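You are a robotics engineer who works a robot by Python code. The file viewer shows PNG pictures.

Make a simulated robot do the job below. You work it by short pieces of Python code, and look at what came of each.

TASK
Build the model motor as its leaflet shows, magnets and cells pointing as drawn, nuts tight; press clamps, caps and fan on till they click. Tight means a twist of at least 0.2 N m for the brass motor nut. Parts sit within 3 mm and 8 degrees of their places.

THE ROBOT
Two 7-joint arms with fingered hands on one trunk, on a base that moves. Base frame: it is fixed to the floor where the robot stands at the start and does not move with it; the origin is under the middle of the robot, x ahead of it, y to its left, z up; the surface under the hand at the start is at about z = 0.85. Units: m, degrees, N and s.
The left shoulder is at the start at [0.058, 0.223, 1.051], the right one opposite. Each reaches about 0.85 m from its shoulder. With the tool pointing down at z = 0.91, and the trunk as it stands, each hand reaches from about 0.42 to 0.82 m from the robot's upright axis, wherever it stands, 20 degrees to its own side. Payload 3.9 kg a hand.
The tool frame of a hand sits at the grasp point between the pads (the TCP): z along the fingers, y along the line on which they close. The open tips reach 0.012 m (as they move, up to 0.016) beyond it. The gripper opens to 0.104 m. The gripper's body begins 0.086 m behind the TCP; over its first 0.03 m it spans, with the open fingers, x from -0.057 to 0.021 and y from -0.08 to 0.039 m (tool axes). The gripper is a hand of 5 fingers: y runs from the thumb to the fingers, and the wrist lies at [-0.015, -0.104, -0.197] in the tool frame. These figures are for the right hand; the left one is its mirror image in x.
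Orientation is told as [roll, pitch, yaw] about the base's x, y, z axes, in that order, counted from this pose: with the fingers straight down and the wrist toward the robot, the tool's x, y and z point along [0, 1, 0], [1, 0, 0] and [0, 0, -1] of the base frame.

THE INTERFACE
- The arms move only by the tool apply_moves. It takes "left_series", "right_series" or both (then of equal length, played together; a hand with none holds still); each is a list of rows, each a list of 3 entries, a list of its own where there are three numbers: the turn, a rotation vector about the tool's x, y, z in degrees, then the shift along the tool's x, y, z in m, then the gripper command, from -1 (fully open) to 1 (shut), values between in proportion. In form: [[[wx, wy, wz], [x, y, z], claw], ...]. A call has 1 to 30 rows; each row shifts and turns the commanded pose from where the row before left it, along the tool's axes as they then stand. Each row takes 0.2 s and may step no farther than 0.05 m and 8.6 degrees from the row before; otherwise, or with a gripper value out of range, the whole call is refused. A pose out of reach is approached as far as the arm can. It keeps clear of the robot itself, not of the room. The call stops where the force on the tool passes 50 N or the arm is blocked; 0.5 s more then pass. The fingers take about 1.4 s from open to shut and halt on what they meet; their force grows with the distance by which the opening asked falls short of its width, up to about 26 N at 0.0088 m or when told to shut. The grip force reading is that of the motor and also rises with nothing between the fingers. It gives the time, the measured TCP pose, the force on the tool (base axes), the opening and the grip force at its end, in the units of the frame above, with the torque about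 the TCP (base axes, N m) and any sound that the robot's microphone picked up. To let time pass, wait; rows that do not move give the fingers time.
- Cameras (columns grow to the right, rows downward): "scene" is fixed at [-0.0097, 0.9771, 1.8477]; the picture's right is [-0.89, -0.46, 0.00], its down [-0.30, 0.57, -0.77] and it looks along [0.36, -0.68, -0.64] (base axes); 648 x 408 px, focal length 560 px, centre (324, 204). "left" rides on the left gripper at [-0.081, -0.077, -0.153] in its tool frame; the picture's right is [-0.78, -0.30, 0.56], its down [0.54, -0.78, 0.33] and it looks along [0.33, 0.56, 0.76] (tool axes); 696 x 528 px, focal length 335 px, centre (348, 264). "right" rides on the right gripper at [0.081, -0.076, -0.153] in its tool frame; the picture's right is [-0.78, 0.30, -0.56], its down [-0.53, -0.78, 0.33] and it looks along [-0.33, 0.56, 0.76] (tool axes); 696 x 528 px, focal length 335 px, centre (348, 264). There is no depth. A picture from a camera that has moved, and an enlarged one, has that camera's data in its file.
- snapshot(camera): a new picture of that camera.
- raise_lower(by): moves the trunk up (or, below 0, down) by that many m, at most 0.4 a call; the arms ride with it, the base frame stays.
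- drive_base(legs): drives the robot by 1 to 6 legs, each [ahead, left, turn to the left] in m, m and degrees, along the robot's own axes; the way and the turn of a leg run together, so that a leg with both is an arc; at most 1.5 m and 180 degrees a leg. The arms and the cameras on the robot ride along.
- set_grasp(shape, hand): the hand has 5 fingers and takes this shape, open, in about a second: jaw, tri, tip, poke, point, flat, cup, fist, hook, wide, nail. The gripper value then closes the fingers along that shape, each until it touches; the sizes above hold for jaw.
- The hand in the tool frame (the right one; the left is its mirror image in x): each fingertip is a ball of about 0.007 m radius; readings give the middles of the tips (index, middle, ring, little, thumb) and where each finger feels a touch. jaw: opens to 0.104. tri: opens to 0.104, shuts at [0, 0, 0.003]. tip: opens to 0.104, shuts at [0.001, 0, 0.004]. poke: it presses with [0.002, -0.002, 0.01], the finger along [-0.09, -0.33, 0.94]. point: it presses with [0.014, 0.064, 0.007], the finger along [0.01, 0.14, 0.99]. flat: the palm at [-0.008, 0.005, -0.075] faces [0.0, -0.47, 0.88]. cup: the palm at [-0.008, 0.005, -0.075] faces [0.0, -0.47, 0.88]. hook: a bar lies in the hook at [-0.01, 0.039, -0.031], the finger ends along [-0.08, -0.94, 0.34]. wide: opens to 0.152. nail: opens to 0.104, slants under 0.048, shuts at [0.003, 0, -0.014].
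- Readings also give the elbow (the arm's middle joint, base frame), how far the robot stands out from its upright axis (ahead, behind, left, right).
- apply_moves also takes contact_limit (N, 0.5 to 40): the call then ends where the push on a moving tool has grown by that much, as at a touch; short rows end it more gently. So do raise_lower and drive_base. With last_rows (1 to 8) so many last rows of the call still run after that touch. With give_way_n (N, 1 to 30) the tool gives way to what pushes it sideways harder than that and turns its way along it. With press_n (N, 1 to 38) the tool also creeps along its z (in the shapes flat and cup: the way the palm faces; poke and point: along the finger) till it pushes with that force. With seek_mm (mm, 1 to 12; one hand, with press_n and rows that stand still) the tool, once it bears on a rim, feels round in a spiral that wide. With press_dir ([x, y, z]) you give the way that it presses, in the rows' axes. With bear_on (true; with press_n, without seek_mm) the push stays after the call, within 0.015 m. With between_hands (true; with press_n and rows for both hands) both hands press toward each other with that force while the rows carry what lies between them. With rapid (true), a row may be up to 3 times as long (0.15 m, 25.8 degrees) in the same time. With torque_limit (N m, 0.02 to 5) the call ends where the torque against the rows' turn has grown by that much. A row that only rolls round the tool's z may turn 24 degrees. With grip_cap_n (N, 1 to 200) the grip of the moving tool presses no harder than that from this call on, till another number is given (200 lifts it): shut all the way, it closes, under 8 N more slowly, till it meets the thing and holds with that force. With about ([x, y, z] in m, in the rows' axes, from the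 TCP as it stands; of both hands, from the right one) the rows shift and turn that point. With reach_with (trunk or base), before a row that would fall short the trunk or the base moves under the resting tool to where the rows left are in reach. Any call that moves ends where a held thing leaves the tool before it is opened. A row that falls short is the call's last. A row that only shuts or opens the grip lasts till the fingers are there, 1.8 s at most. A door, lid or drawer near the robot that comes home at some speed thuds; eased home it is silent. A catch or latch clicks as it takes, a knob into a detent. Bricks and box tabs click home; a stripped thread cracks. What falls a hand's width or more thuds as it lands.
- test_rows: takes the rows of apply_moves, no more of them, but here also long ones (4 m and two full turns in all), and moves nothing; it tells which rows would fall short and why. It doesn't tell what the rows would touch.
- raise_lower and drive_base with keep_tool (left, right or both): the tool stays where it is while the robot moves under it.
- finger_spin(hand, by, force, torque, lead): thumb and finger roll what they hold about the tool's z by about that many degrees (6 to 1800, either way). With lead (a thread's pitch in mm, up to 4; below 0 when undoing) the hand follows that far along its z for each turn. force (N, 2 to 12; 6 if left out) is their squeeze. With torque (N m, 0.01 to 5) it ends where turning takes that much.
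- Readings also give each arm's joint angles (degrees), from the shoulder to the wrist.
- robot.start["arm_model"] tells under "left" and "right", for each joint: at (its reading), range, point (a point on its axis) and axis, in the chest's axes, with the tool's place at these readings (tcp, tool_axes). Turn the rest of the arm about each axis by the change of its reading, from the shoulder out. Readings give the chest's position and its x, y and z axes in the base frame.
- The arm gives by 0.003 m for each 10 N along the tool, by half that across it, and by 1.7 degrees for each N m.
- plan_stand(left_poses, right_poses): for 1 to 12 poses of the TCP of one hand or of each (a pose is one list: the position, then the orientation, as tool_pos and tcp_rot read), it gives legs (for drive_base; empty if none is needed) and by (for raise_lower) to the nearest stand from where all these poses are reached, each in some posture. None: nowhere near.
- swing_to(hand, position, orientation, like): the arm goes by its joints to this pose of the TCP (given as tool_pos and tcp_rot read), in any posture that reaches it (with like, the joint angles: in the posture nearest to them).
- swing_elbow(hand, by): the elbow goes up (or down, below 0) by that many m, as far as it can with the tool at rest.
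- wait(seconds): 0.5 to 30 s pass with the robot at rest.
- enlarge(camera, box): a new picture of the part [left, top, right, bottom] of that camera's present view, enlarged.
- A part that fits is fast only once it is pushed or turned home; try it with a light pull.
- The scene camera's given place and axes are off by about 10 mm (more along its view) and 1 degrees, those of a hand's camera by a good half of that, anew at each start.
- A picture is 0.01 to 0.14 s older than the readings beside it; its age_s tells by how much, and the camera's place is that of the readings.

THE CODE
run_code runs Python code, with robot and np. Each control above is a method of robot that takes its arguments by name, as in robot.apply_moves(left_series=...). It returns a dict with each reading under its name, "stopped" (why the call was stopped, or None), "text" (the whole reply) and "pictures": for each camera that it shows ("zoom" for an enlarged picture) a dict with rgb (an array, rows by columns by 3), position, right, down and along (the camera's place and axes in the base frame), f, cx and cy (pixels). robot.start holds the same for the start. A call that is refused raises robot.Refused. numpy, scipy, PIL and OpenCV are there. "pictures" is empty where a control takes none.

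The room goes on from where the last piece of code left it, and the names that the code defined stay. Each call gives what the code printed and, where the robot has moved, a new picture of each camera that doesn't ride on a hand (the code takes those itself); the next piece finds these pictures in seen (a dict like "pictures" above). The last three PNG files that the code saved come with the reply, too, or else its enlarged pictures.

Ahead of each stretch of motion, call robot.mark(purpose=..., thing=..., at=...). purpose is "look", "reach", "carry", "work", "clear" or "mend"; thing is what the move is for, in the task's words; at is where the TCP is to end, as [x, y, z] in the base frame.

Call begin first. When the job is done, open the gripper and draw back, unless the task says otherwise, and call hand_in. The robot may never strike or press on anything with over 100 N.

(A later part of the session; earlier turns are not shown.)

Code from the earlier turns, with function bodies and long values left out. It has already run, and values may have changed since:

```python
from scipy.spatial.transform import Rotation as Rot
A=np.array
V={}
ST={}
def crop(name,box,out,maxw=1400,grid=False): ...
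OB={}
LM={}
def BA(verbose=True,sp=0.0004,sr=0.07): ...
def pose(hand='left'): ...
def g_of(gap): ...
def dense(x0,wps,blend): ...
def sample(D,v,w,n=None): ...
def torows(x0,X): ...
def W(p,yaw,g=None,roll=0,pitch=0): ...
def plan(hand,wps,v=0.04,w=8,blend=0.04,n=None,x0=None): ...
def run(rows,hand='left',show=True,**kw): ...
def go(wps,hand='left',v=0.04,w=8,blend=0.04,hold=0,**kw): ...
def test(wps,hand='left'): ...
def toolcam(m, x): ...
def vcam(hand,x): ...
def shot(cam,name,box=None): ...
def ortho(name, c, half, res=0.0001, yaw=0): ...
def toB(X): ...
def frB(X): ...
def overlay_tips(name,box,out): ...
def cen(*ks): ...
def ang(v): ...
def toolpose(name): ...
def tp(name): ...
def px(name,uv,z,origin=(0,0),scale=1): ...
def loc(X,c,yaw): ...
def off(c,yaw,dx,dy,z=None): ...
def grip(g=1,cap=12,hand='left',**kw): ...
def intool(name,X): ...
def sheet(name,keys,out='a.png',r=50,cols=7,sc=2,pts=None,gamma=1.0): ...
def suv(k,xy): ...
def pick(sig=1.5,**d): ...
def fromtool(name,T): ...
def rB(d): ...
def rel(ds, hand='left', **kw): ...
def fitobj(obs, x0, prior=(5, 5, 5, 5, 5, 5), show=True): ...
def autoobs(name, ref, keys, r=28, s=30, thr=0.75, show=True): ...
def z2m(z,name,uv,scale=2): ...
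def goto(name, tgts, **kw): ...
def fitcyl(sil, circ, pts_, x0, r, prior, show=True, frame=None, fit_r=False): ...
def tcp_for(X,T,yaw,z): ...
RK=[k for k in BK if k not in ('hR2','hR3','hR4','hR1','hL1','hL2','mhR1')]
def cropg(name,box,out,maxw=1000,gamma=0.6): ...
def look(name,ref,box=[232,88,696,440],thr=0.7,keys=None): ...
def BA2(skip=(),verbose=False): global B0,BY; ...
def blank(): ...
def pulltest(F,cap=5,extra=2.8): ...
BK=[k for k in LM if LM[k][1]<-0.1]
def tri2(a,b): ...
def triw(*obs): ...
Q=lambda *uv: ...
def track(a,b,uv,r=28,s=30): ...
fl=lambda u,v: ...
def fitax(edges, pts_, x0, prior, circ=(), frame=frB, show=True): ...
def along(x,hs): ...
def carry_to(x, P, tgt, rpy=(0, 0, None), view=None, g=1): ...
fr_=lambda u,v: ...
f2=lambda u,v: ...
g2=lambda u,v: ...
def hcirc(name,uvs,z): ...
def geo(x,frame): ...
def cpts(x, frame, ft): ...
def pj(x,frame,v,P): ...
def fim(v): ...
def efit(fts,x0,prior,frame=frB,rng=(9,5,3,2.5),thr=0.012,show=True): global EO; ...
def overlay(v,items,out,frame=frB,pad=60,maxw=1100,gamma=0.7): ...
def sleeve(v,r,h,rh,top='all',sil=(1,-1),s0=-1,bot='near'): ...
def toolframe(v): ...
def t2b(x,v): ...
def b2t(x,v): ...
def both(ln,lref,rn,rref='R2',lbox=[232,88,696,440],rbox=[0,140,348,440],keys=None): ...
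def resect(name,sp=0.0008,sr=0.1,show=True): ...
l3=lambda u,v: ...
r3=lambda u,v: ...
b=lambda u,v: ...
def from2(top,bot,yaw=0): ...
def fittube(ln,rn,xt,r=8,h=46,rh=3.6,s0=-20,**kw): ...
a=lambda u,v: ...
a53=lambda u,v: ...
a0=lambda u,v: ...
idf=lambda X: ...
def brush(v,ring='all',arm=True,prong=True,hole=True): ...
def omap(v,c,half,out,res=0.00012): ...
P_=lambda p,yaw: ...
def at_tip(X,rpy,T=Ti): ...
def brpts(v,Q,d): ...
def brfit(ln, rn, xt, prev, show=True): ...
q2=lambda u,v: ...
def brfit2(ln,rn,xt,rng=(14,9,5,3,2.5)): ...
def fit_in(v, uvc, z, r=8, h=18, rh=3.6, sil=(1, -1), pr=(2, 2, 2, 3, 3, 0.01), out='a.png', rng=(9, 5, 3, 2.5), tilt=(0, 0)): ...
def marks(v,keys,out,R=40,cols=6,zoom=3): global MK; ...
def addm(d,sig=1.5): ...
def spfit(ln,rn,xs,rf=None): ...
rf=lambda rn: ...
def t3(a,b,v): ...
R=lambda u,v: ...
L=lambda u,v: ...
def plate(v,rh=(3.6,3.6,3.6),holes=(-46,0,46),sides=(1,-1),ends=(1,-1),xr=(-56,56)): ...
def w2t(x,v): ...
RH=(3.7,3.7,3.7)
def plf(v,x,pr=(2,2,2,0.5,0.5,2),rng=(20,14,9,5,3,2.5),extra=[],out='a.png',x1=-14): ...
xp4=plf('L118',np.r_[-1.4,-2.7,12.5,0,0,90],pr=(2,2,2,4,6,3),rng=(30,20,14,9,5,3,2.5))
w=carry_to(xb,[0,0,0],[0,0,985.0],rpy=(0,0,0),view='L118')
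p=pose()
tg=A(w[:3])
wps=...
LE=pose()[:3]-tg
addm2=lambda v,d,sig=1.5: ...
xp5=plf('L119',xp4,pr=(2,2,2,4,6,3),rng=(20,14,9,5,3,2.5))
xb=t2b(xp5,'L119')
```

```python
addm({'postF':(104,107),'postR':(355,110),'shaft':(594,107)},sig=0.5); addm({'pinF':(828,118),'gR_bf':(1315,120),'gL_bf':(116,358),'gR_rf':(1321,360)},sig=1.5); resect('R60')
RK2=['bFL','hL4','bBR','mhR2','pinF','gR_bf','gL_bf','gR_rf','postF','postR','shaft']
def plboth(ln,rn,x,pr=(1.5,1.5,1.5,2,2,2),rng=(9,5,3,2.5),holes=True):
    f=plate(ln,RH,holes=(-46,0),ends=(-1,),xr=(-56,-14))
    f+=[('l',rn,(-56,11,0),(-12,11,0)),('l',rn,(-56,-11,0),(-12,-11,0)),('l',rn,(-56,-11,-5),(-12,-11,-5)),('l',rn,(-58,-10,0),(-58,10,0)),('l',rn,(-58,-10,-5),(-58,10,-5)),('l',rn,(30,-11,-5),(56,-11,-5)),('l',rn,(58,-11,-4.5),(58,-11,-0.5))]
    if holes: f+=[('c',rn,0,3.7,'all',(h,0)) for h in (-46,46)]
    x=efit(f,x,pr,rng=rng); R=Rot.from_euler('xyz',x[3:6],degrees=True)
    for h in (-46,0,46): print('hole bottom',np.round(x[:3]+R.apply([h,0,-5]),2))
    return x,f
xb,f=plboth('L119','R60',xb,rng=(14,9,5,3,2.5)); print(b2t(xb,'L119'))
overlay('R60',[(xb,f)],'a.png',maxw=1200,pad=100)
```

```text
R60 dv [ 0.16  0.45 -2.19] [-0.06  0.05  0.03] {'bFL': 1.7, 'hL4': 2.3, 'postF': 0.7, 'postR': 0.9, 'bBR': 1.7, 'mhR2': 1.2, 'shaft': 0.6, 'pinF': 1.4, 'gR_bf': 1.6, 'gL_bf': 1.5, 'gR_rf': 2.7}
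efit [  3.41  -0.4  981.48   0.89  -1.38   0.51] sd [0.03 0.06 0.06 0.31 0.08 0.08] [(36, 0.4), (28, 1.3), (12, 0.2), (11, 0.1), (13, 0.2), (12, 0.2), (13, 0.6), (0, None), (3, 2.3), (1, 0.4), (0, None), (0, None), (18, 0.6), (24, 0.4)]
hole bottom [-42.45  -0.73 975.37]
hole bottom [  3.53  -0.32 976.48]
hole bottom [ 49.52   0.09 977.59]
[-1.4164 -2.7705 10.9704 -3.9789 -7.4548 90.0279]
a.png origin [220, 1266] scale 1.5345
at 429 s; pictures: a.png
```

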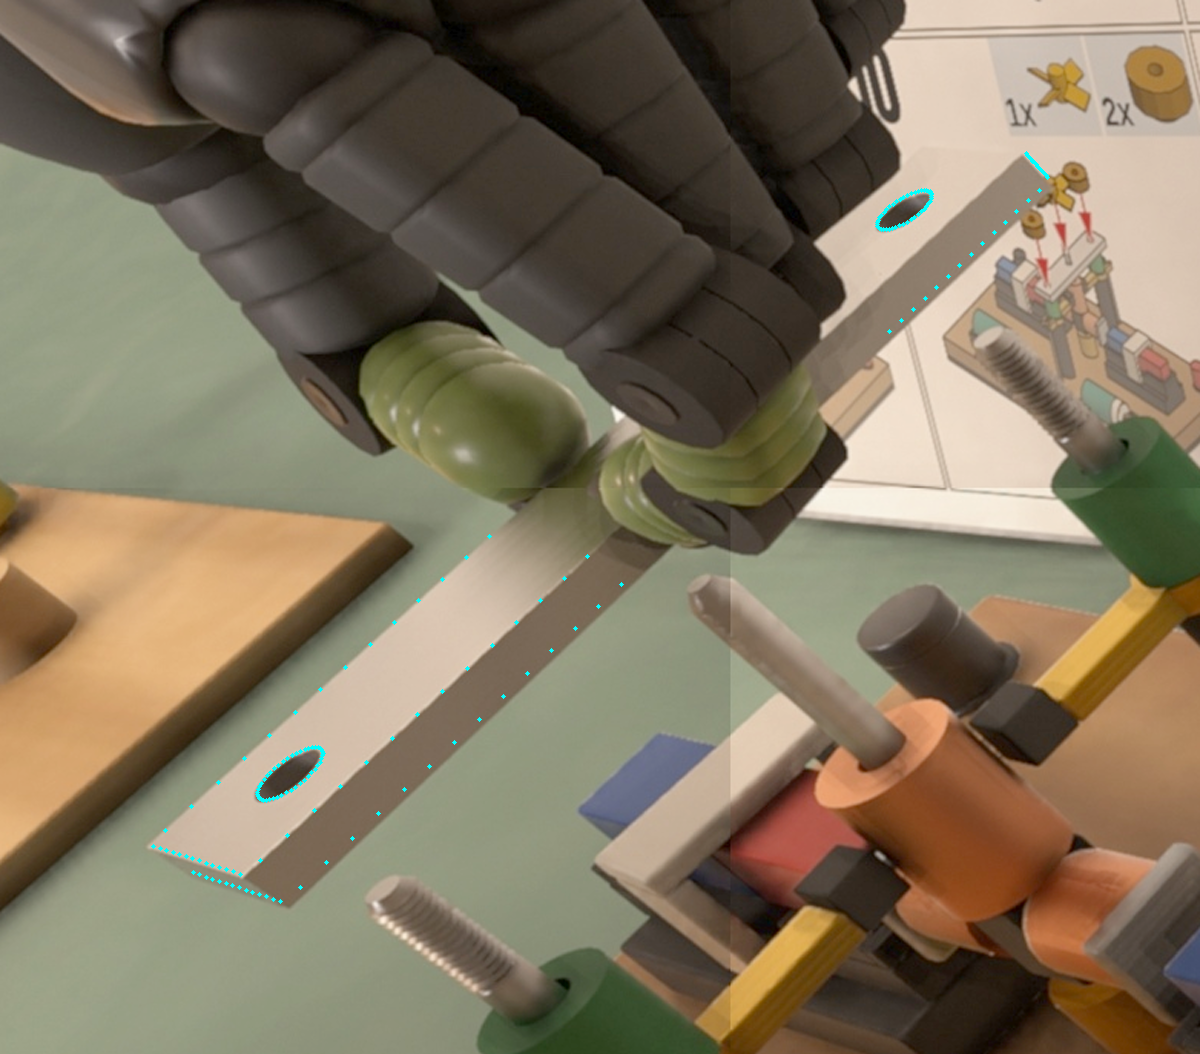

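```python
def plboth(ln,rn,x,pr=(1.5,1.5,1.5,2,2,2),rng=(9,5,3,2.5),holes=True,lh=(-46,0)):
    f=plate(ln,RH,holes=lh,ends=(-1,),xr=(-56,-14))
    f+=[('l',rn,(-56,11,0),(-12,11,0)),('l',rn,(-56,-11,0),(-12,-11,0)),('l',rn,(-56,-11,-6),(-12,-11,-6)),('l',rn,(-58,-10,0),(-58,10,0)),('l',rn,(-58,-10,-6),(-58,10,-6)),('l',rn,(30,-11,-6),(56,-11,-6)),('l',rn,(58,-11,-5.5),(58,-11,-0.5))]
    if holes: f+=[('c',rn,0,3.7,'all',(h,0)) for h in (-46,46)]
    x=efit(f,x,pr,rng=rng); R=Rot.from_euler('xyz',x[3:6],degrees=True)
    for h in (-46,0,46): print('hole bottom',np.round(x[:3]+R.apply([h,0,-6]),2))
    return x,f
xb,f=plboth('L119','R60',xb)
w=carry_to(xb,[0,0,-6],[0.1,0,967.5],rpy=(0,0,0),view='L119'); w[:3]=list(A(w[:3])+0.25*LE*[1,1,0])
go([w],v=0.003,contact_limit=3,grip_cap_n=6); print(np.round(w,4))
xs=b2t(xb,'L119')
look('L120','L119'); shot('right','R61',[0,140,348,440]); autoobs('R61','R60',RK2[:8],r=40,s=45,thr=0.7,show=False); resect('R61')
xb,f=plboth('L120','R61',t2b(xs,'L120'),rng=(14,9,5,3,2.5)); print(b2t(xb,'L120'))
overlay('R61',[(xb,f)],'a.png',maxw=1200,pad=100); marks('R61',RK2,'b.png')
```

```text
efit [  3.4   -0.37 981.52   0.57  -1.33   0.5 ] sd [0.03 0.05 0.05 0.28 0.07 0.08] [(39, 0.3), (30, 1.3), (13, 0.2), (14, 0.2), (13, 0.2), (14, 0.1), (3, 1.3), (11, 0.0), (3, 2.3), (3, 1.7), (10, 0.1), (1, 0.6), (18, 0.5), (27, 0.4)]
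hole bottom [-42.44  -0.71 974.46]
hole bottom [  3.54  -0.31 975.53]
hole bottom [ 49.53   0.1  976.59]
t=430.4 stop=None pos=[0.527, -0.3375, 0.9638] rot=[-7.1, 4.4, -99.6] F=[0.5, -0.2, 0.0] T=[0.0, 0.04, 0.01] gap=0.0152 grip=6.1 q=[110.4, 4.8, -90.5, 48.4, 126.8, -80.4, -46.6]
   > left_touch: [[-0.0005, 0.0105, -0.008], -, -, -, [0.0008, -0.0124, -0.0075]]
   > left joints allow a turn about the tool's z of: [20.0, -120.0]
[  0.5289  -0.3374   0.962   -7.3311   4.1299 -99.513    1.    ]
L120 dv [-0.5   1.71  0.64] [ 0.04  0.03 -0.09] {'hL3': 0.9, 'hL4': 0.5, 'pinF': 0.6, 'hR4': 1.9, 'mhR3': 2.2, 'gR_rf': 1.2, 'gR_rn': 2.9}
tool [  1.98  -0.25 963.89] [ -7.14   4.35 -99.68]
R61 dv [-0.38  0.04 -0.96] [-0.11  0.07 -0.01] {'bFL': 0.7, 'hL4': 1.2, 'bBR': 0.3, 'mhR2': 0.4, 'pinF': 1.4, 'gR_bf': 0.3, 'gL_bf': 0.3, 'gR_rf': 1.7}
efit [  0.56   0.42 975.52   0.26  -0.21  -0.24] sd [0.03 0.05 0.05 0.29 0.07 0.07] [(40, 0.4), (29, 0.6), (13, 0.4), (14, 0.2), (13, 0.2), (14, 0.1), (12, 1.2), (11, 0.2), (14, 0.5), (12, 0.1), (11, 0.2), (8, 0.5), (35, 0.5), (26, 0.5)]
hole bottom [-45.42   0.64 969.36]
hole bottom [  0.58   0.45 969.52]
hole bottom [ 46.58   0.26 969.69]
[-1.55   -2.8485 11.2798 -4.0745 -7.3565 89.9032]
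a.png origin [230, 1305] scale 1.519
at 430 s; pictures: scene, a.png, b.png
```

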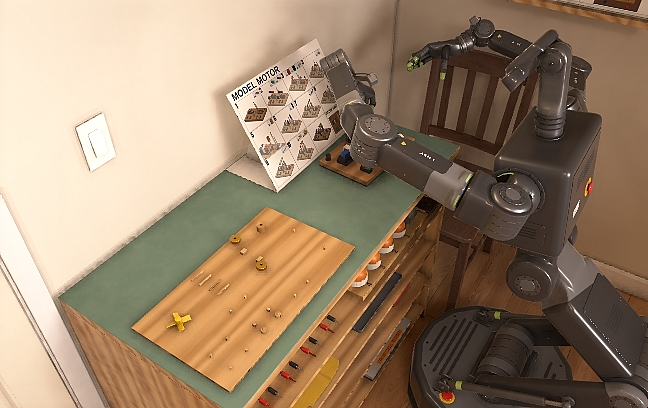

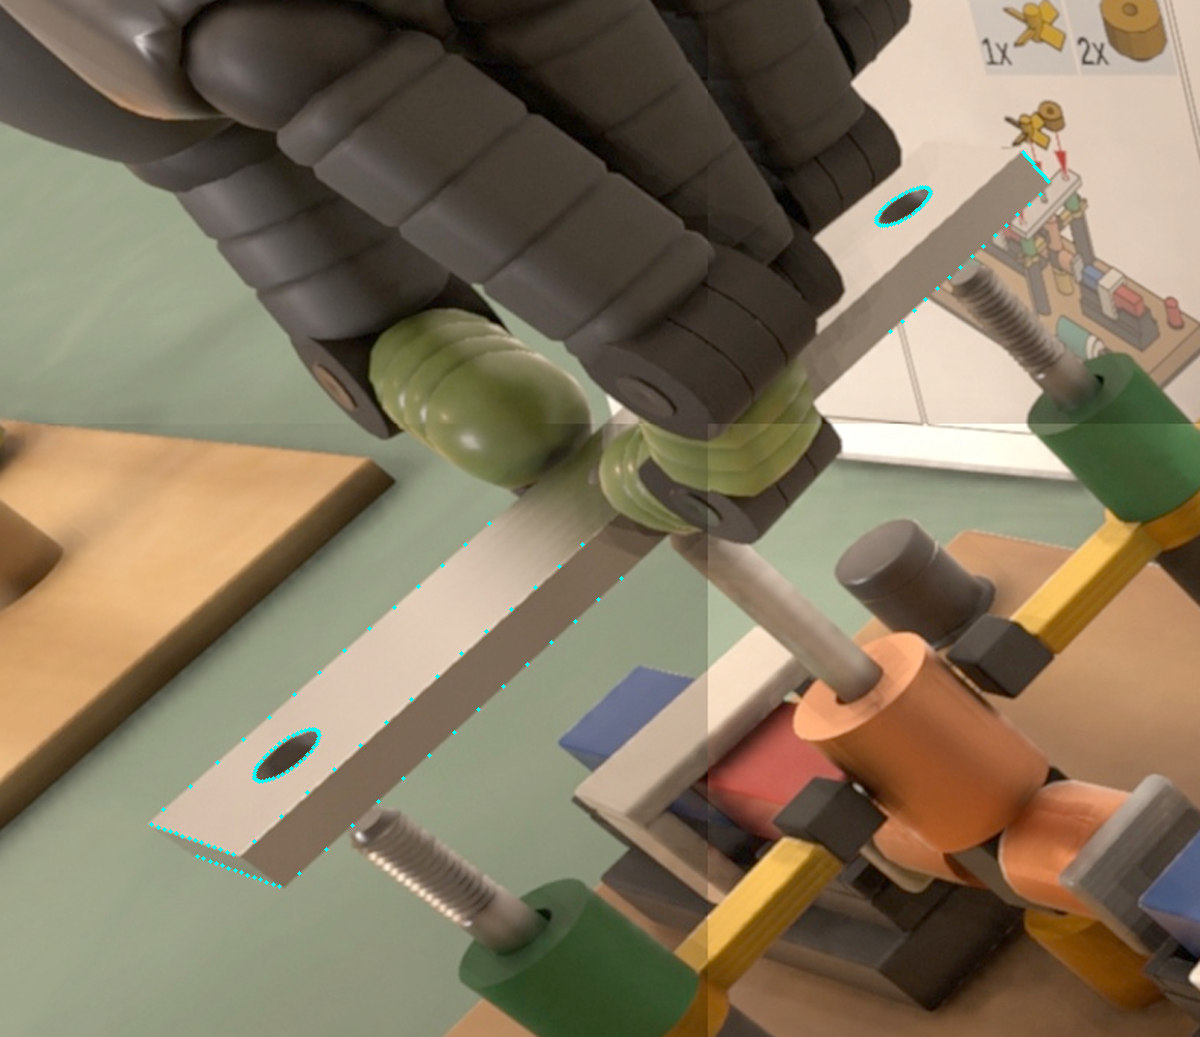

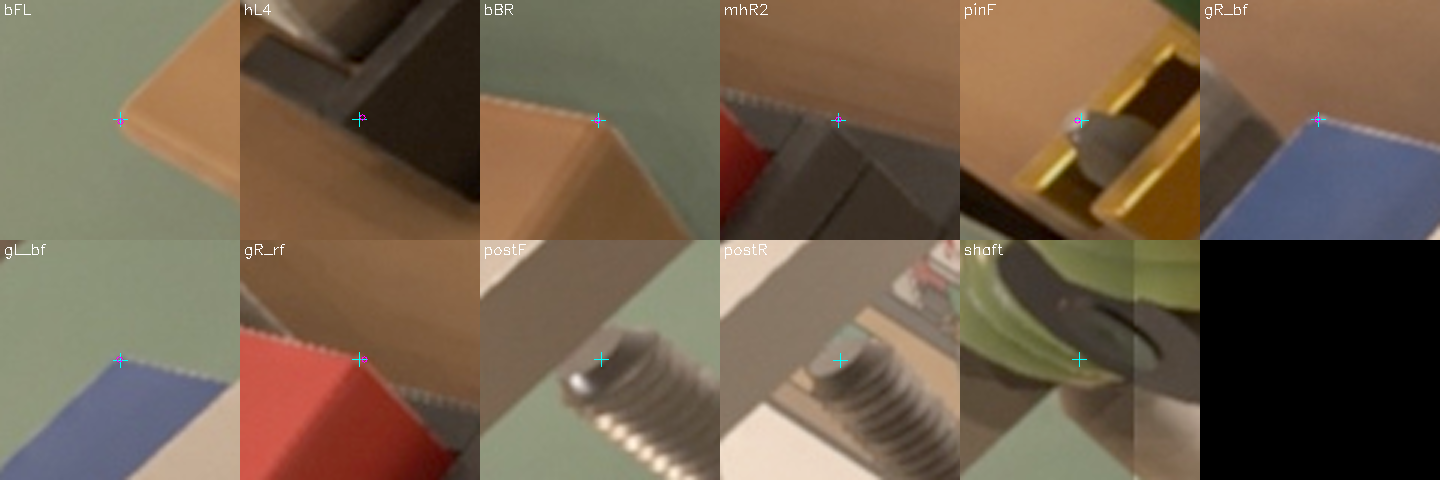

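```python
rel([(-0.7,-0.4,-1.5),(-0.7,-0.4,-14.0)],v=0.002,blend=0.001,contact_limit=2.5,grip_cap_n=6)
xs=b2t(xb,'L120')
look('L121','L120'); shot('right','R62',[0,140,348,440]); autoobs('R62','R60',RK2[:8],r=40,s=45,thr=0.7,show=False); resect('R62')
xb,f=plboth('L121','R62',t2b(xs,'L121'),rng=(14,9,5,3,2.5),holes=False); print(b2t(xb,'L121'))
overlay('R62',[(xb,f)],'a.png',maxw=1200,pad=100); overlay('L121',[(xb,f)],'b.png',maxw=1200,pad=250)
```

```text
t=432.5 stop=None pos=[0.5273, -0.3378, 0.9511] rot=[-7.2, 4.3, -99.6] F=[-1.5, -0.1, 1.8] T=[0.0, 0.0, 0.0] gap=0.0153 grip=6.2 q=[109.2, 5.3, -90.6, 50.0, 125.9, -79.0, -46.2]
   > left_touch: [[0.0011, 0.0098, -0.0088], -, -, -, [0.0016, -0.0113, -0.0073]]
   > left joints allow a turn about the tool's z of: [20.0, -120.0]
L121 dv [-1.19 -0.62  0.71] [-0.08  0.05  0.03] {'hL3': 1.3, 'hL4': 0.9, 'pinF': 1.6, 'hR4': 3.3, 'mhR3': 3.3, 'gR_rf': 55.0, 'gR_rn': 4.3}
tool [  0.79  -1.12 951.41] [ -7.2    4.43 -99.6 ]
R62 dv [-0.22  0.07 -1.05] [-0.11  0.05 -0.02] {'bFL': 0.7, 'hL4': 1.2, 'bBR': 0.1, 'mhR2': 0.5, 'pinF': 1.6, 'gR_bf': 0.5, 'gR_rf': 1.5}
efit [ -0.97  -0.4  962.71   1.44  -0.16  -0.54] sd [0.06 0.08 0.15 0.89 0.17 0.11] [(24, 0.5), (27, 0.3), (0, None), (3, 0.3), (3, 0.7), (0, None), (2, 0.2), (2, 0.5), (0, None), (1, 1.6), (7, 0.9), (5, 1.5)]
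hole bottom [-46.95   0.18 956.58]
hole bottom [ -0.95  -0.25 956.71]
hole bottom [ 45.04  -0.68 956.84]
[-1.5898 -3.1516 10.9026 -2.9331 -7.3992 89.5171]
a.png origin [286, 1360] scale 1.5484
b.png origin [1684, 1298] scale 1.0017
at 432 s; pictures: scene, a.png, b.png
```

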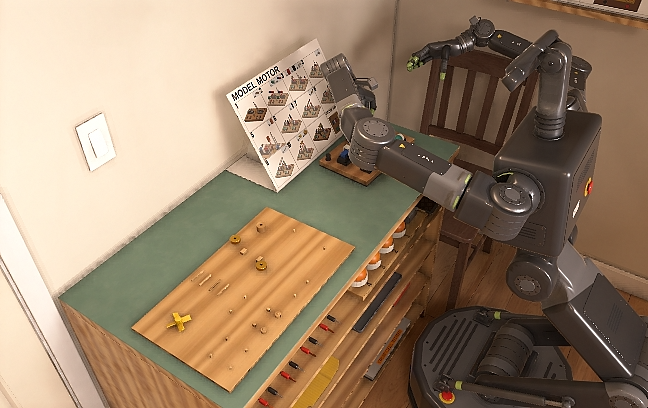

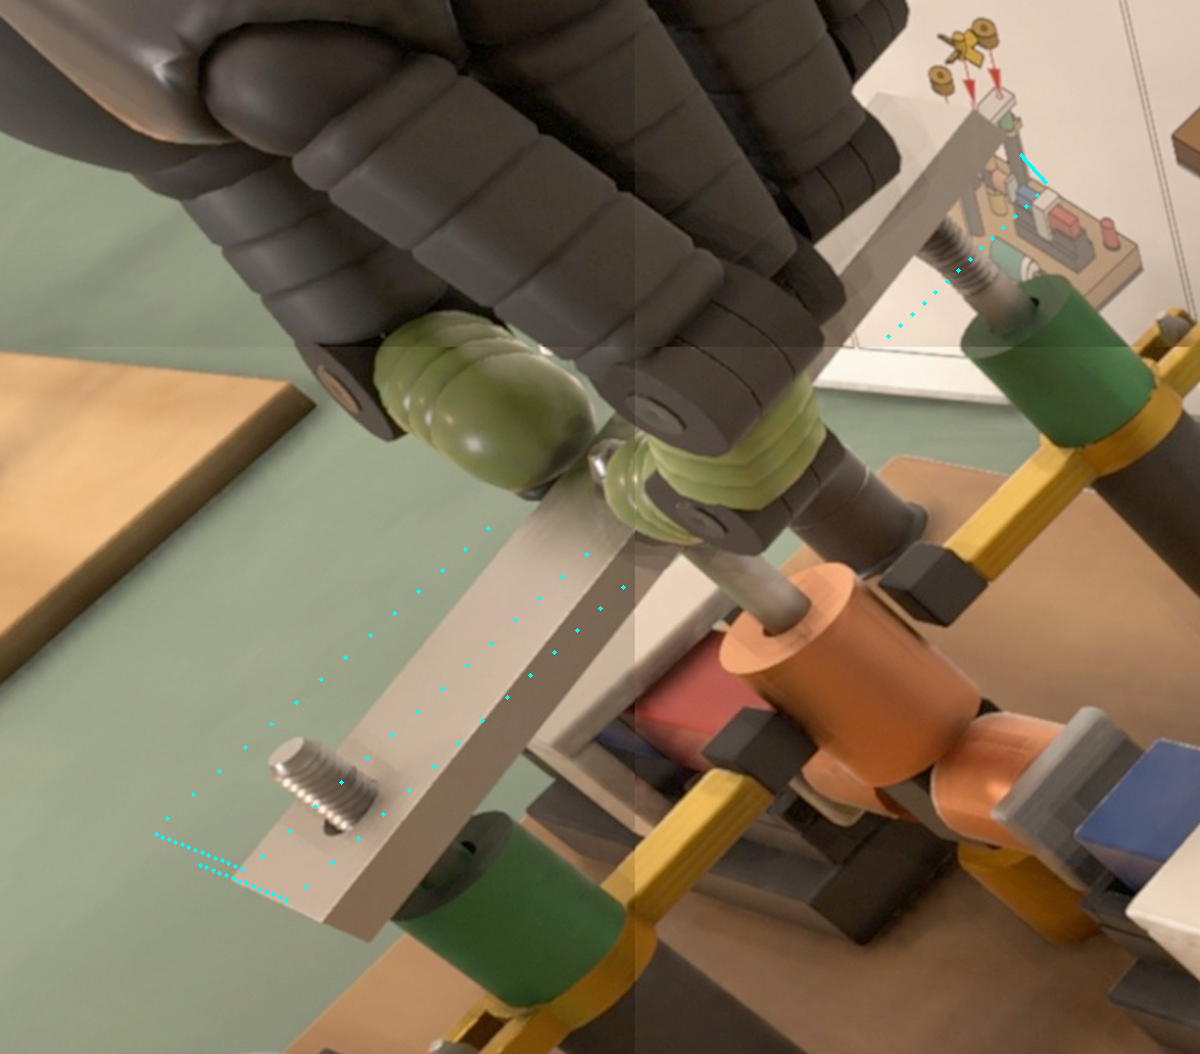

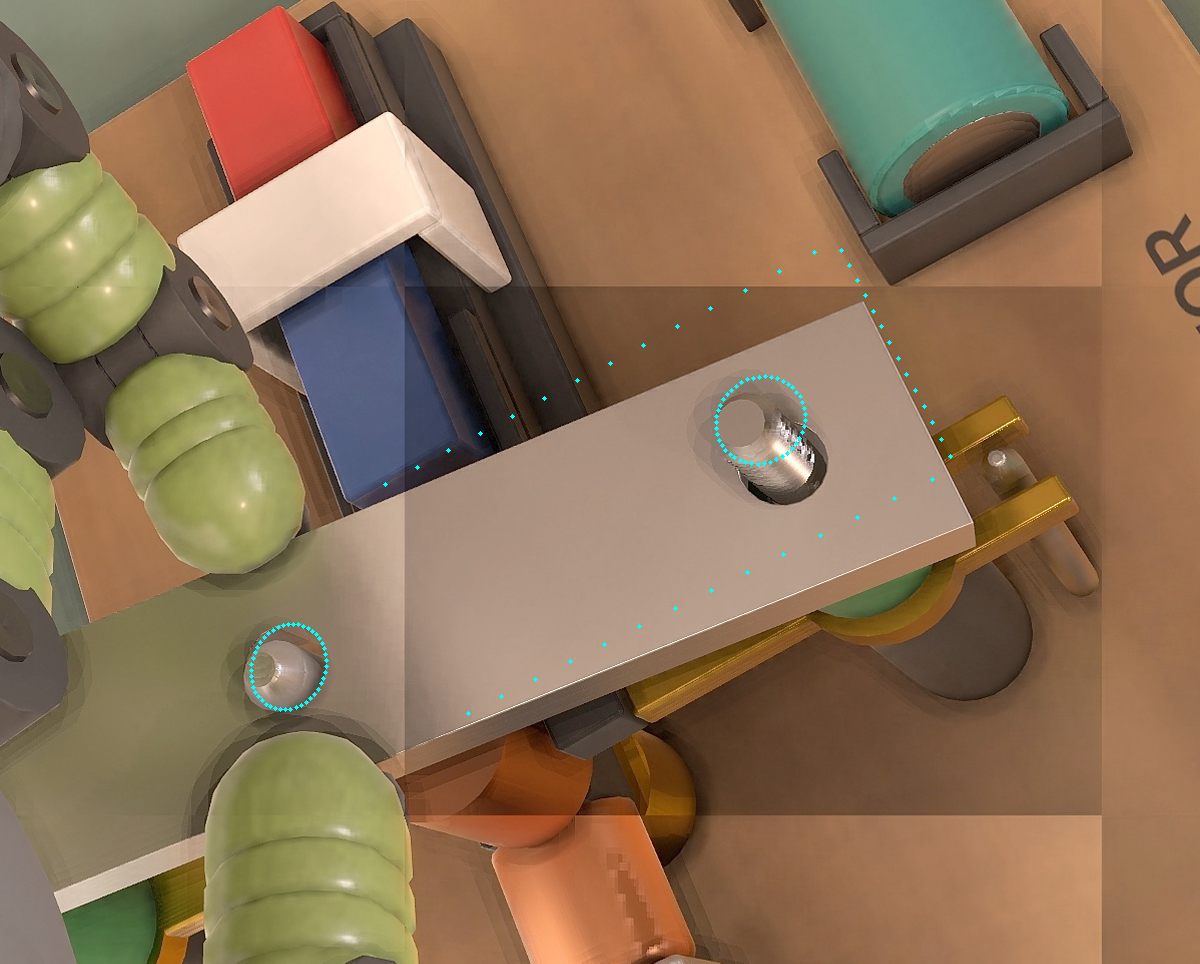

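```python
OB.pop(('L121','gR_rf')); resect('L121'); print(np.round(toB(tp('L121')[:3])*1e3,2))
x0=A([-1,0,962.6,0.5,-8.5,-0.3])
xb,f=plboth('L121','R62',x0,pr=(2,2,2,3,4,2),rng=(20,14,9,5,3,2.5),holes=False,lh=())
print(b2t(xb,'L121'))
overlay('R62',[(xb,f+[('c','R62',0,3.7,'all',(h,0)) for h in (-46,46)])],'a.png',maxw=1200,pad=100); overlay('L121',[(xb,f+plate('L121',RH,sides=(),ends=(),holes=(-46,0)))],'b.png',maxw=1200,pad=150)
cropg('R62',[740,1380,1040,1680],'c.png',900,0.8)
```

```text
L121 dv [-1.23 -0.7   0.53] [-0.08  0.05 -0.05] {'hL3': 0.4, 'hL4': 0.6, 'pinF': 1.0, 'hR4': 1.5, 'mhR3': 1.9, 'gR_rn': 4.5}
[  0.69  -1.3  951.22]
efit [ -1.44  -0.8  962.01   1.5   -9.99  -2.23] sd [0.06 0.09 0.08 0.3  0.11 0.13] [(14, 0.1), (13, 0.1), (3, 0.2), (13, 0.1), (11, 0.4), (8, 0.5), (14, 0.0), (11, 0.5), (10, 0.3), (3, 1.6)]
hole bottom [-45.66   1.08 948.12]
hole bottom [ -0.39  -0.69 956.1 ]
hole bottom [ 44.88  -2.45 964.08]
[ -1.3245  -3.4533  10.3726  -2.8289 -17.3202  88.6401]
a.png origin [337, 1332] scale 1.6304
b.png origin [1787, 1454] scale 1.1753
c.png origin [740, 1380] scale 3.0
at 432 s; pictures: a.png, b.png, c.png
```

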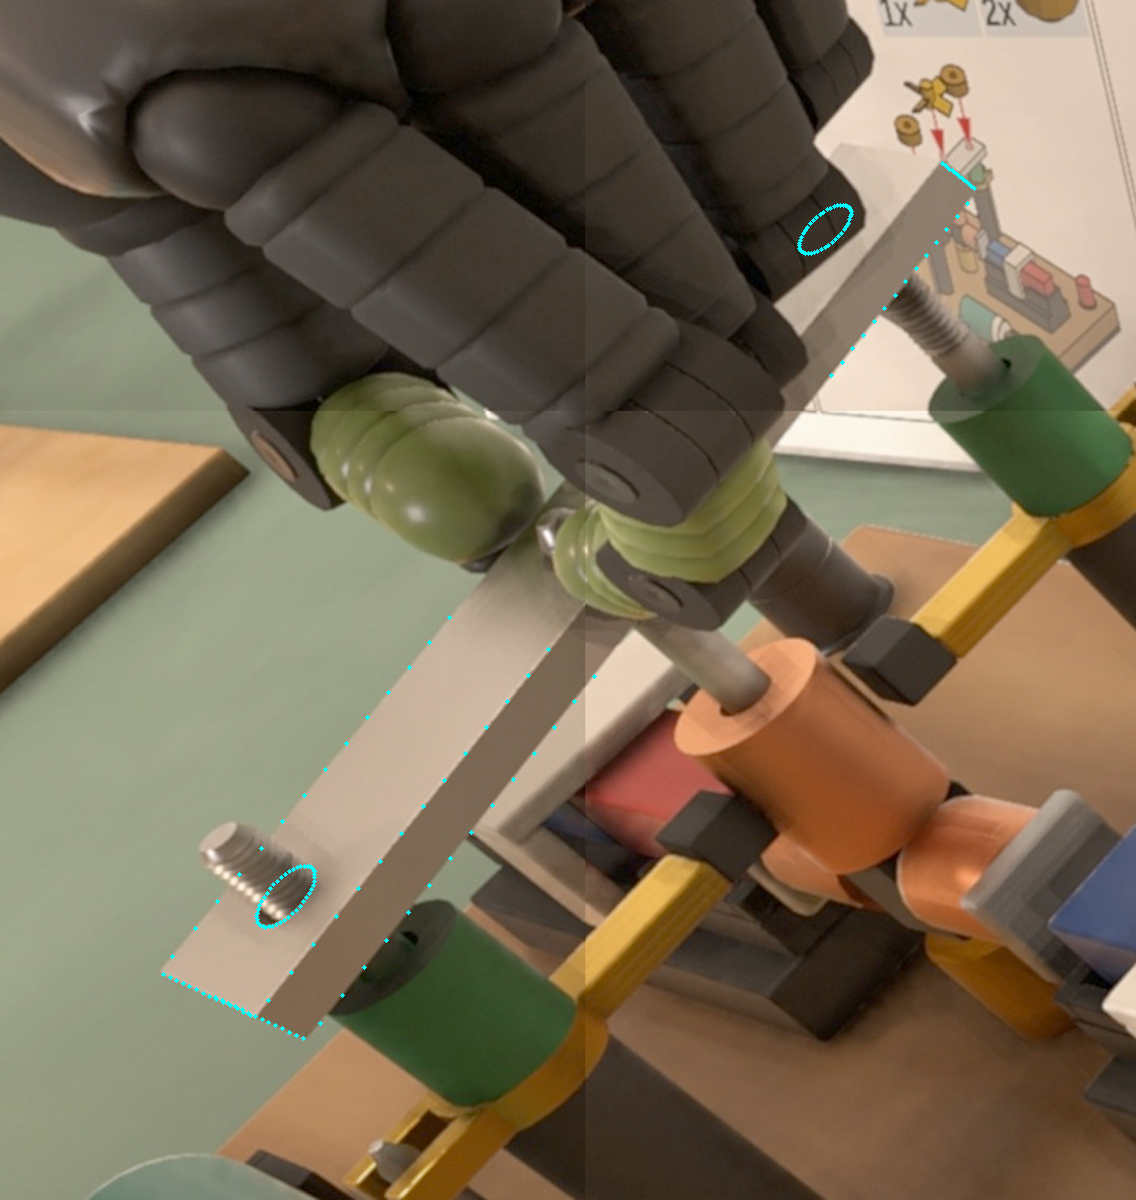

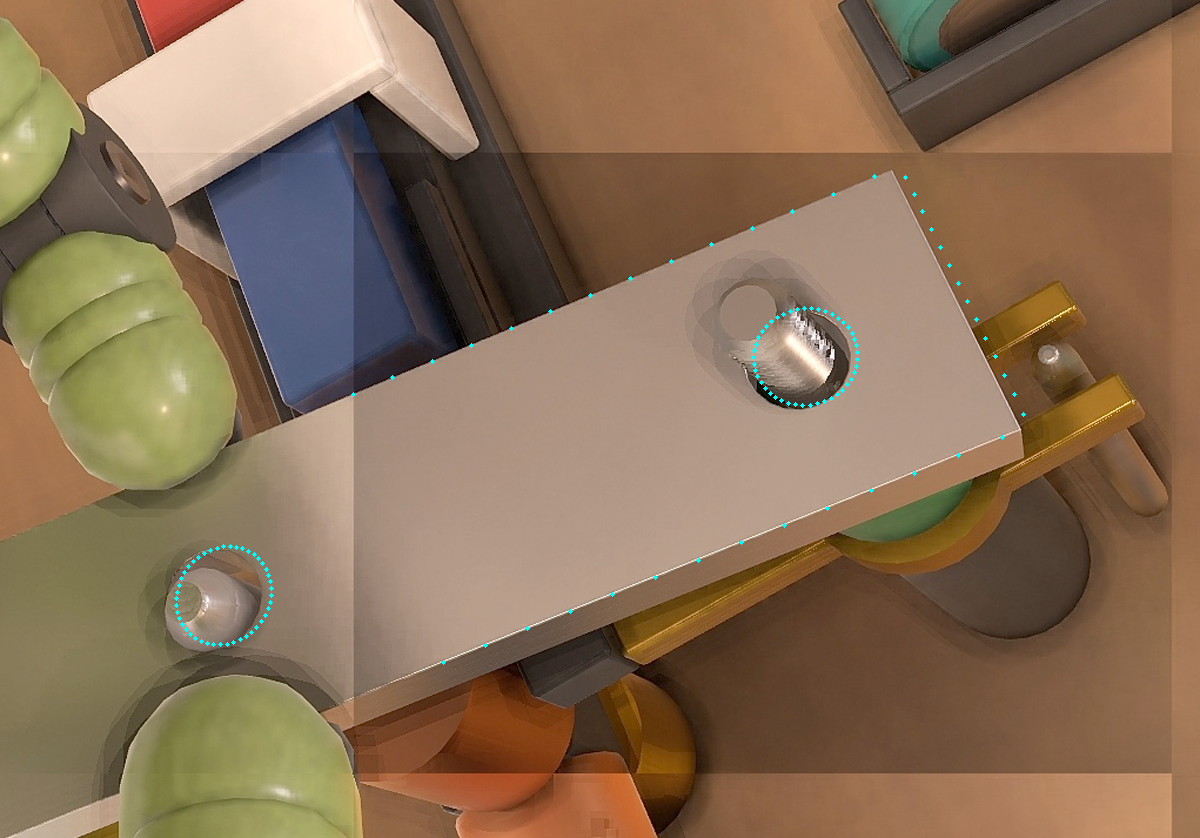

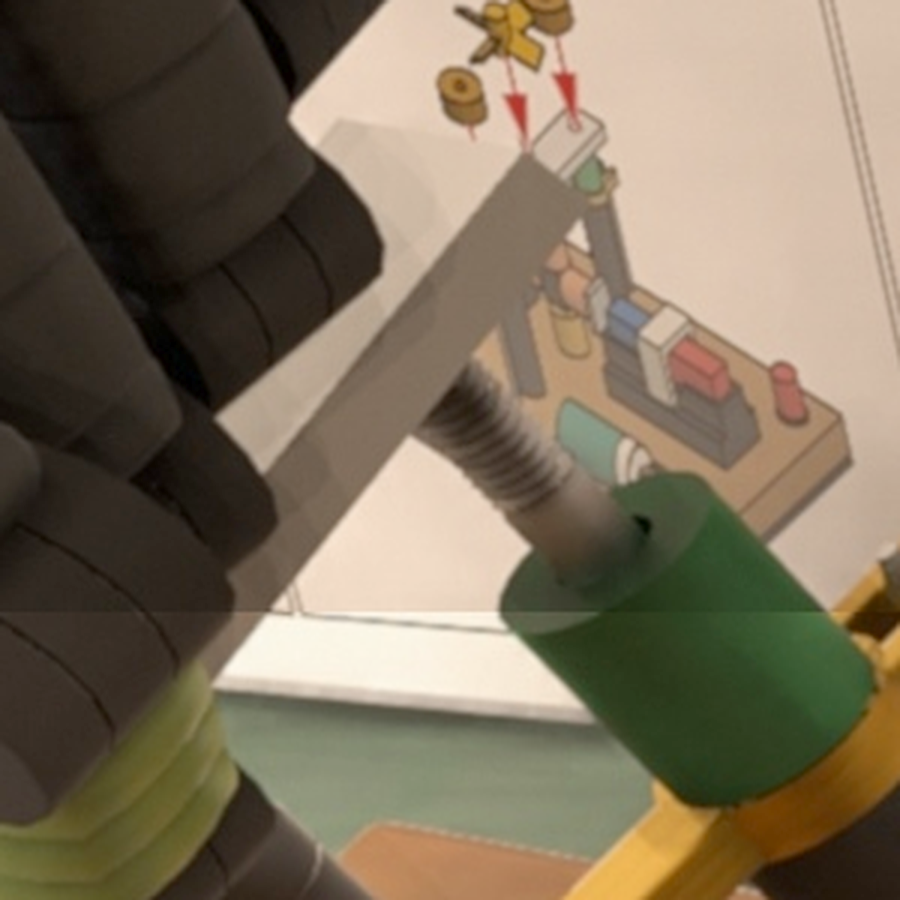

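```python
robot.mark(purpose='mend',thing='bridge plate',at=[0.528,-0.337,0.951])
xq=xb.copy(); xq[0]+=0.6
w=carry_to(xq,[0,0,-3],[-0.1,0.1,xq[2]-3+0.3],rpy=(None,None,0.4),view='L121'); print(np.round(w,4),pose())
go([w],v=0.001,w=1.0,grip_cap_n=6,hold=2)
print([l for l in ST['text'].split('\n') if 'left_mean' in l])
xs=b2t(xq,'L121')
look('L122','L121',keys=['hL3','hL4','pinF','hR4','mhR3','gR_rn']); shot('right','R63',[0,140,348,440]); autoobs('R63','R60',RK2[:8],r=40,s=45,thr=0.7,show=False); resect('R63')
xb,f=plboth('L122','R63',t2b(xs,'L122'),pr=(2,2,2,3,4,2),rng=(20,14,9,5,3,2.5),holes=False,lh=()); print(b2t(xb,'L122'))
overlay('R63',[(xb,f)],'a.png',maxw=1100,pad=100); overlay('L122',[(xb,f+plate('L122',RH,sides=(),ends=(),holes=(-46,0)))],'b.png',maxw=1100,pad=150)
```

```text
[  0.5277  -0.337    0.9514  -7.2      4.3    -96.9705   1.    ] [  0.5273  -0.3378   0.9511  -7.2      4.3    -99.6   ]
t=433.7 stop=None pos=[0.5273, -0.3374, 0.9507] rot=[-7.3, 4.6, -97.3] F=[-1.6, 0.8, -1.2] T=[0.02, -0.01, -0.02] gap=0.0153 grip=5.6 q=[109.3, 6.1, -90.9, 51.5, 125.3, -77.6, -43.5]
   > left_touch: [[0.001, 0.01, -0.0074], -, -, -, [0.002, -0.0122, -0.007]]
   > left joints allow a turn about the tool's z of: [20.0, -120.0]
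['left_mean force: [-1.93, 0.69, -1.02]']
L122 dv [0.28 0.41 0.21] [-0.01 -0.02 -0.04] {'hL3': 0.3, 'hL4': 0.7, 'pinF': 1.8, 'hR4': 1.9, 'mhR3': 1.8, 'gR_rn': 4.0}
tool [  0.69  -0.99 950.81] [ -7.39   4.68 -97.4 ]
R63 dv [-0.34  0.08 -0.99] [-0.12  0.06 -0.01] {'bFL': 0.7, 'hL4': 1.3, 'bBR': 0.2, 'mhR2': 0.4, 'pinF': 1.5, 'gR_bf': 0.5, 'gR_rf': 1.7}
efit [ -1.27  -0.72 961.45   2.73 -10.26  -1.3 ] sd [0.07 0.09 0.08 0.31 0.11 0.14] [(12, 0.2), (12, 0.1), (0, None), (13, 0.1), (13, 0.4), (7, 0.8), (13, 0.4), (11, 0.2), (13, 0.4), (11, 0.9)]
hole bottom [-45.45   0.57 947.36]
hole bottom [ -0.19  -0.46 955.55]
hole bottom [ 45.06  -1.49 963.75]
[ -1.2153  -3.2873  10.2371  -1.6768 -17.8918  87.3124]
a.png origin [343, 1332] scale 1.4905
b.png origin [1786, 1469] scale 1.0742
at 434 s; pictures: scene, a.png, b.png
```

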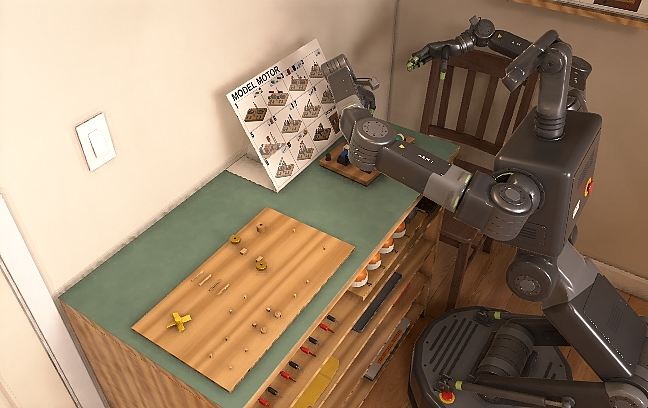

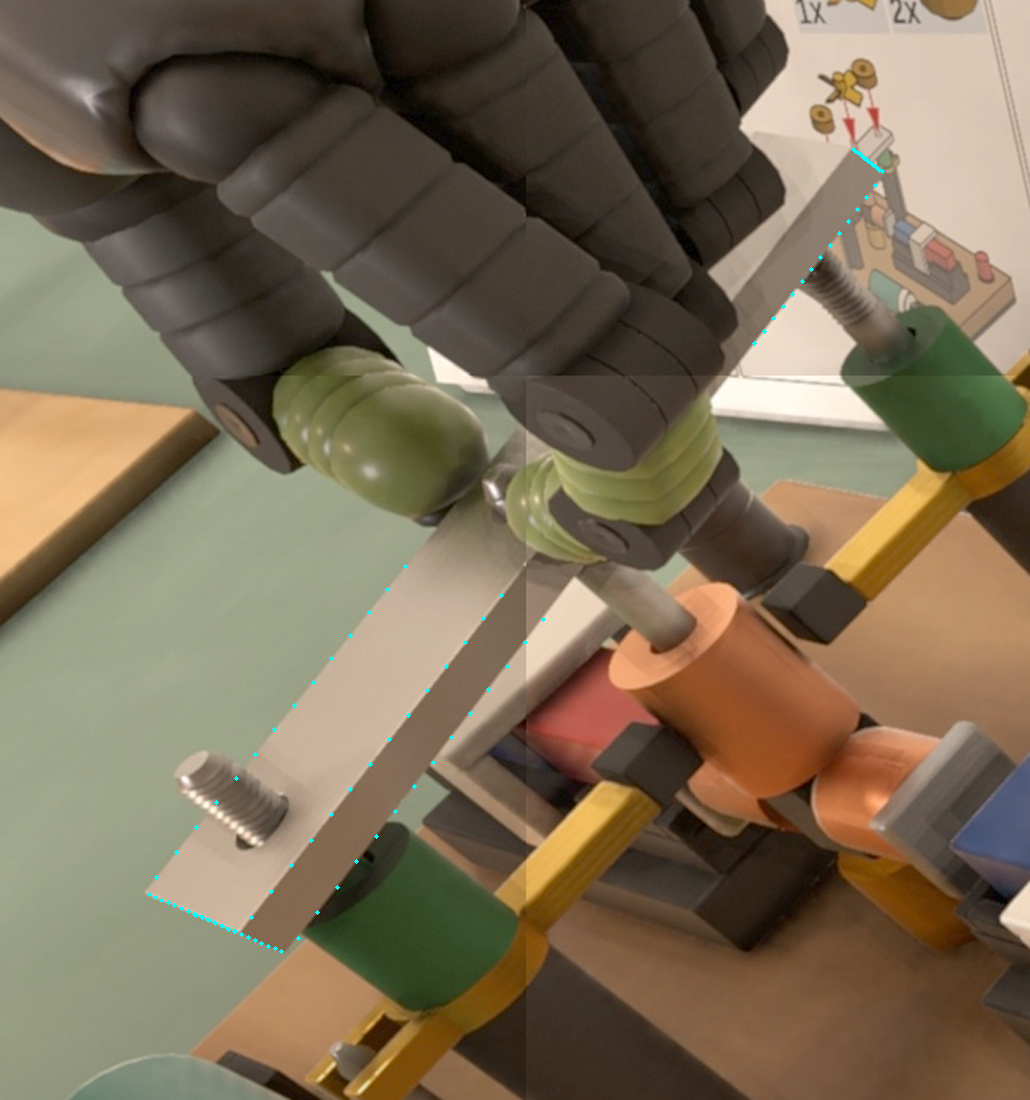

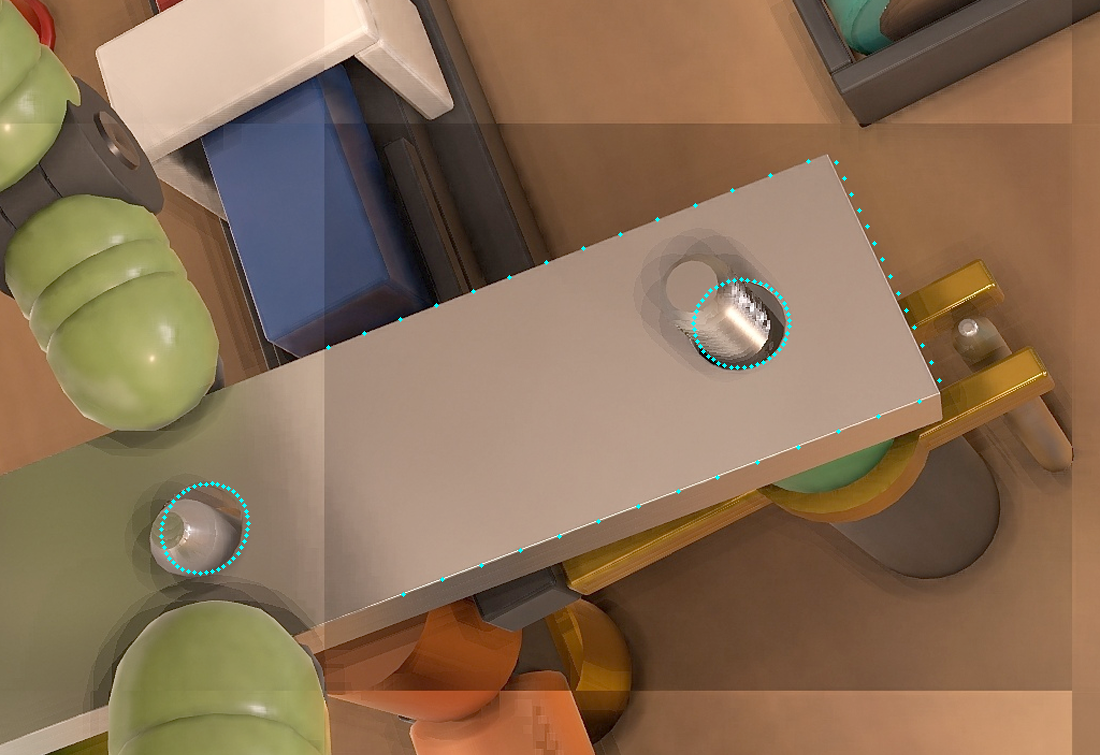

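```python
xs=b2t(xb,'L122'); xs[5]=89.0; xs[1]+=0.4; xs[3]=-3.0; xq=t2b(xs,'L122'); print(xq)
w=carry_to(xq,[0,0,-6],[-0.1,0.1,959.6],rpy=(0.5,-4.5,0.0),view='L122'); print(np.round(w,4),pose())
go([w],v=0.0015,w=1.5,grip_cap_n=6,hold=2)
print([l for l in ST['text'].split('\n') if 'left_mean' in l])
KK=['hL3','hL4','pinF','hR4','mhR3']
look('L123','L122',keys=KK); shot('right','R64',[0,140,348,440]); autoobs('R64','R60',RK2[:8],r=40,s=45,thr=0.7,show=False); resect('R64')
xb,f=plboth('L123','R64',t2b(xs,'L123'),pr=(2,2,2,3,4,2),rng=(30,20,14,9,5,3,2.5),holes=False,lh=()); print(b2t(xb,'L123'))
overlay('R64',[(xb,f)],'a.png',maxw=1100,pad=100); overlay('L123',[(xb,f+plate('L123',RH,sides=(),ends=(),holes=(-46,0)))],'b.png',maxw=1100,pad=150)
```

```text
[ -0.8693  -0.6988 961.4005   1.6309 -10.3845   0.3234]
[  0.5266  -0.3367   0.9548 -13.2293   3.6465 -98.1968   1.    ] [  0.5273  -0.3374   0.9507  -7.3      4.6    -97.3   ]
t=435.4 stop=None pos=[0.5266, -0.337, 0.9561] rot=[-13.1, 3.5, -97.9] F=[0.5, 0.0, -1.5] T=[-0.04, -0.01, -0.02] gap=0.0153 grip=5.6 q=[108.1, 3.0, -89.1, 42.8, 128.3, -84.0, -45.5]
   > left_touch: [[0.0012, 0.0098, -0.0073], -, -, -, [0.0024, -0.0122, -0.0074]]
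   > left joints allow a turn about the tool's z of: [10.0, -120.0]
['left_mean force: [0.01, -0.15, -0.47]']
L123 dv [ 0.39  0.62 -0.1 ] [ 0.04 -0.02 -0.03] {'hL3': 0.6, 'hL4': 0.8, 'hR4': 0.7, 'mhR3': 0.6}
tool [ -0.    -0.18 954.54] [-13.22   3.56 -97.91]
R64 dv [-0.26  0.2  -0.94] [-0.12  0.05 -0.01] {'bFL': 0.7, 'hL4': 1.3, 'bBR': 0.1, 'mhR2': 0.4, 'pinF': 1.5, 'gR_bf': 0.9, 'gR_rf': 2.0}
efit [ -1.99   0.32 964.18   3.62 -12.23  -0.44] sd [0.07 0.09 0.08 0.29 0.12 0.15] [(13, 0.1), (13, 0.0), (0, None), (12, 0.1), (13, 0.3), (7, 0.5), (11, 0.4), (14, 0.3), (10, 0.4), (12, 0.9)]
hole bottom [-45.67   1.04 948.58]
hole bottom [ -0.72   0.69 958.32]
hole bottom [ 44.24   0.35 968.07]
[ -1.1564  -4.109    8.8827   0.3157 -25.5527  88.5849]
a.png origin [334, 1318] scale 1.4667
b.png origin [1801, 1501] scale 1.0806
at 435 s; pictures: scene, a.png, b.png
```

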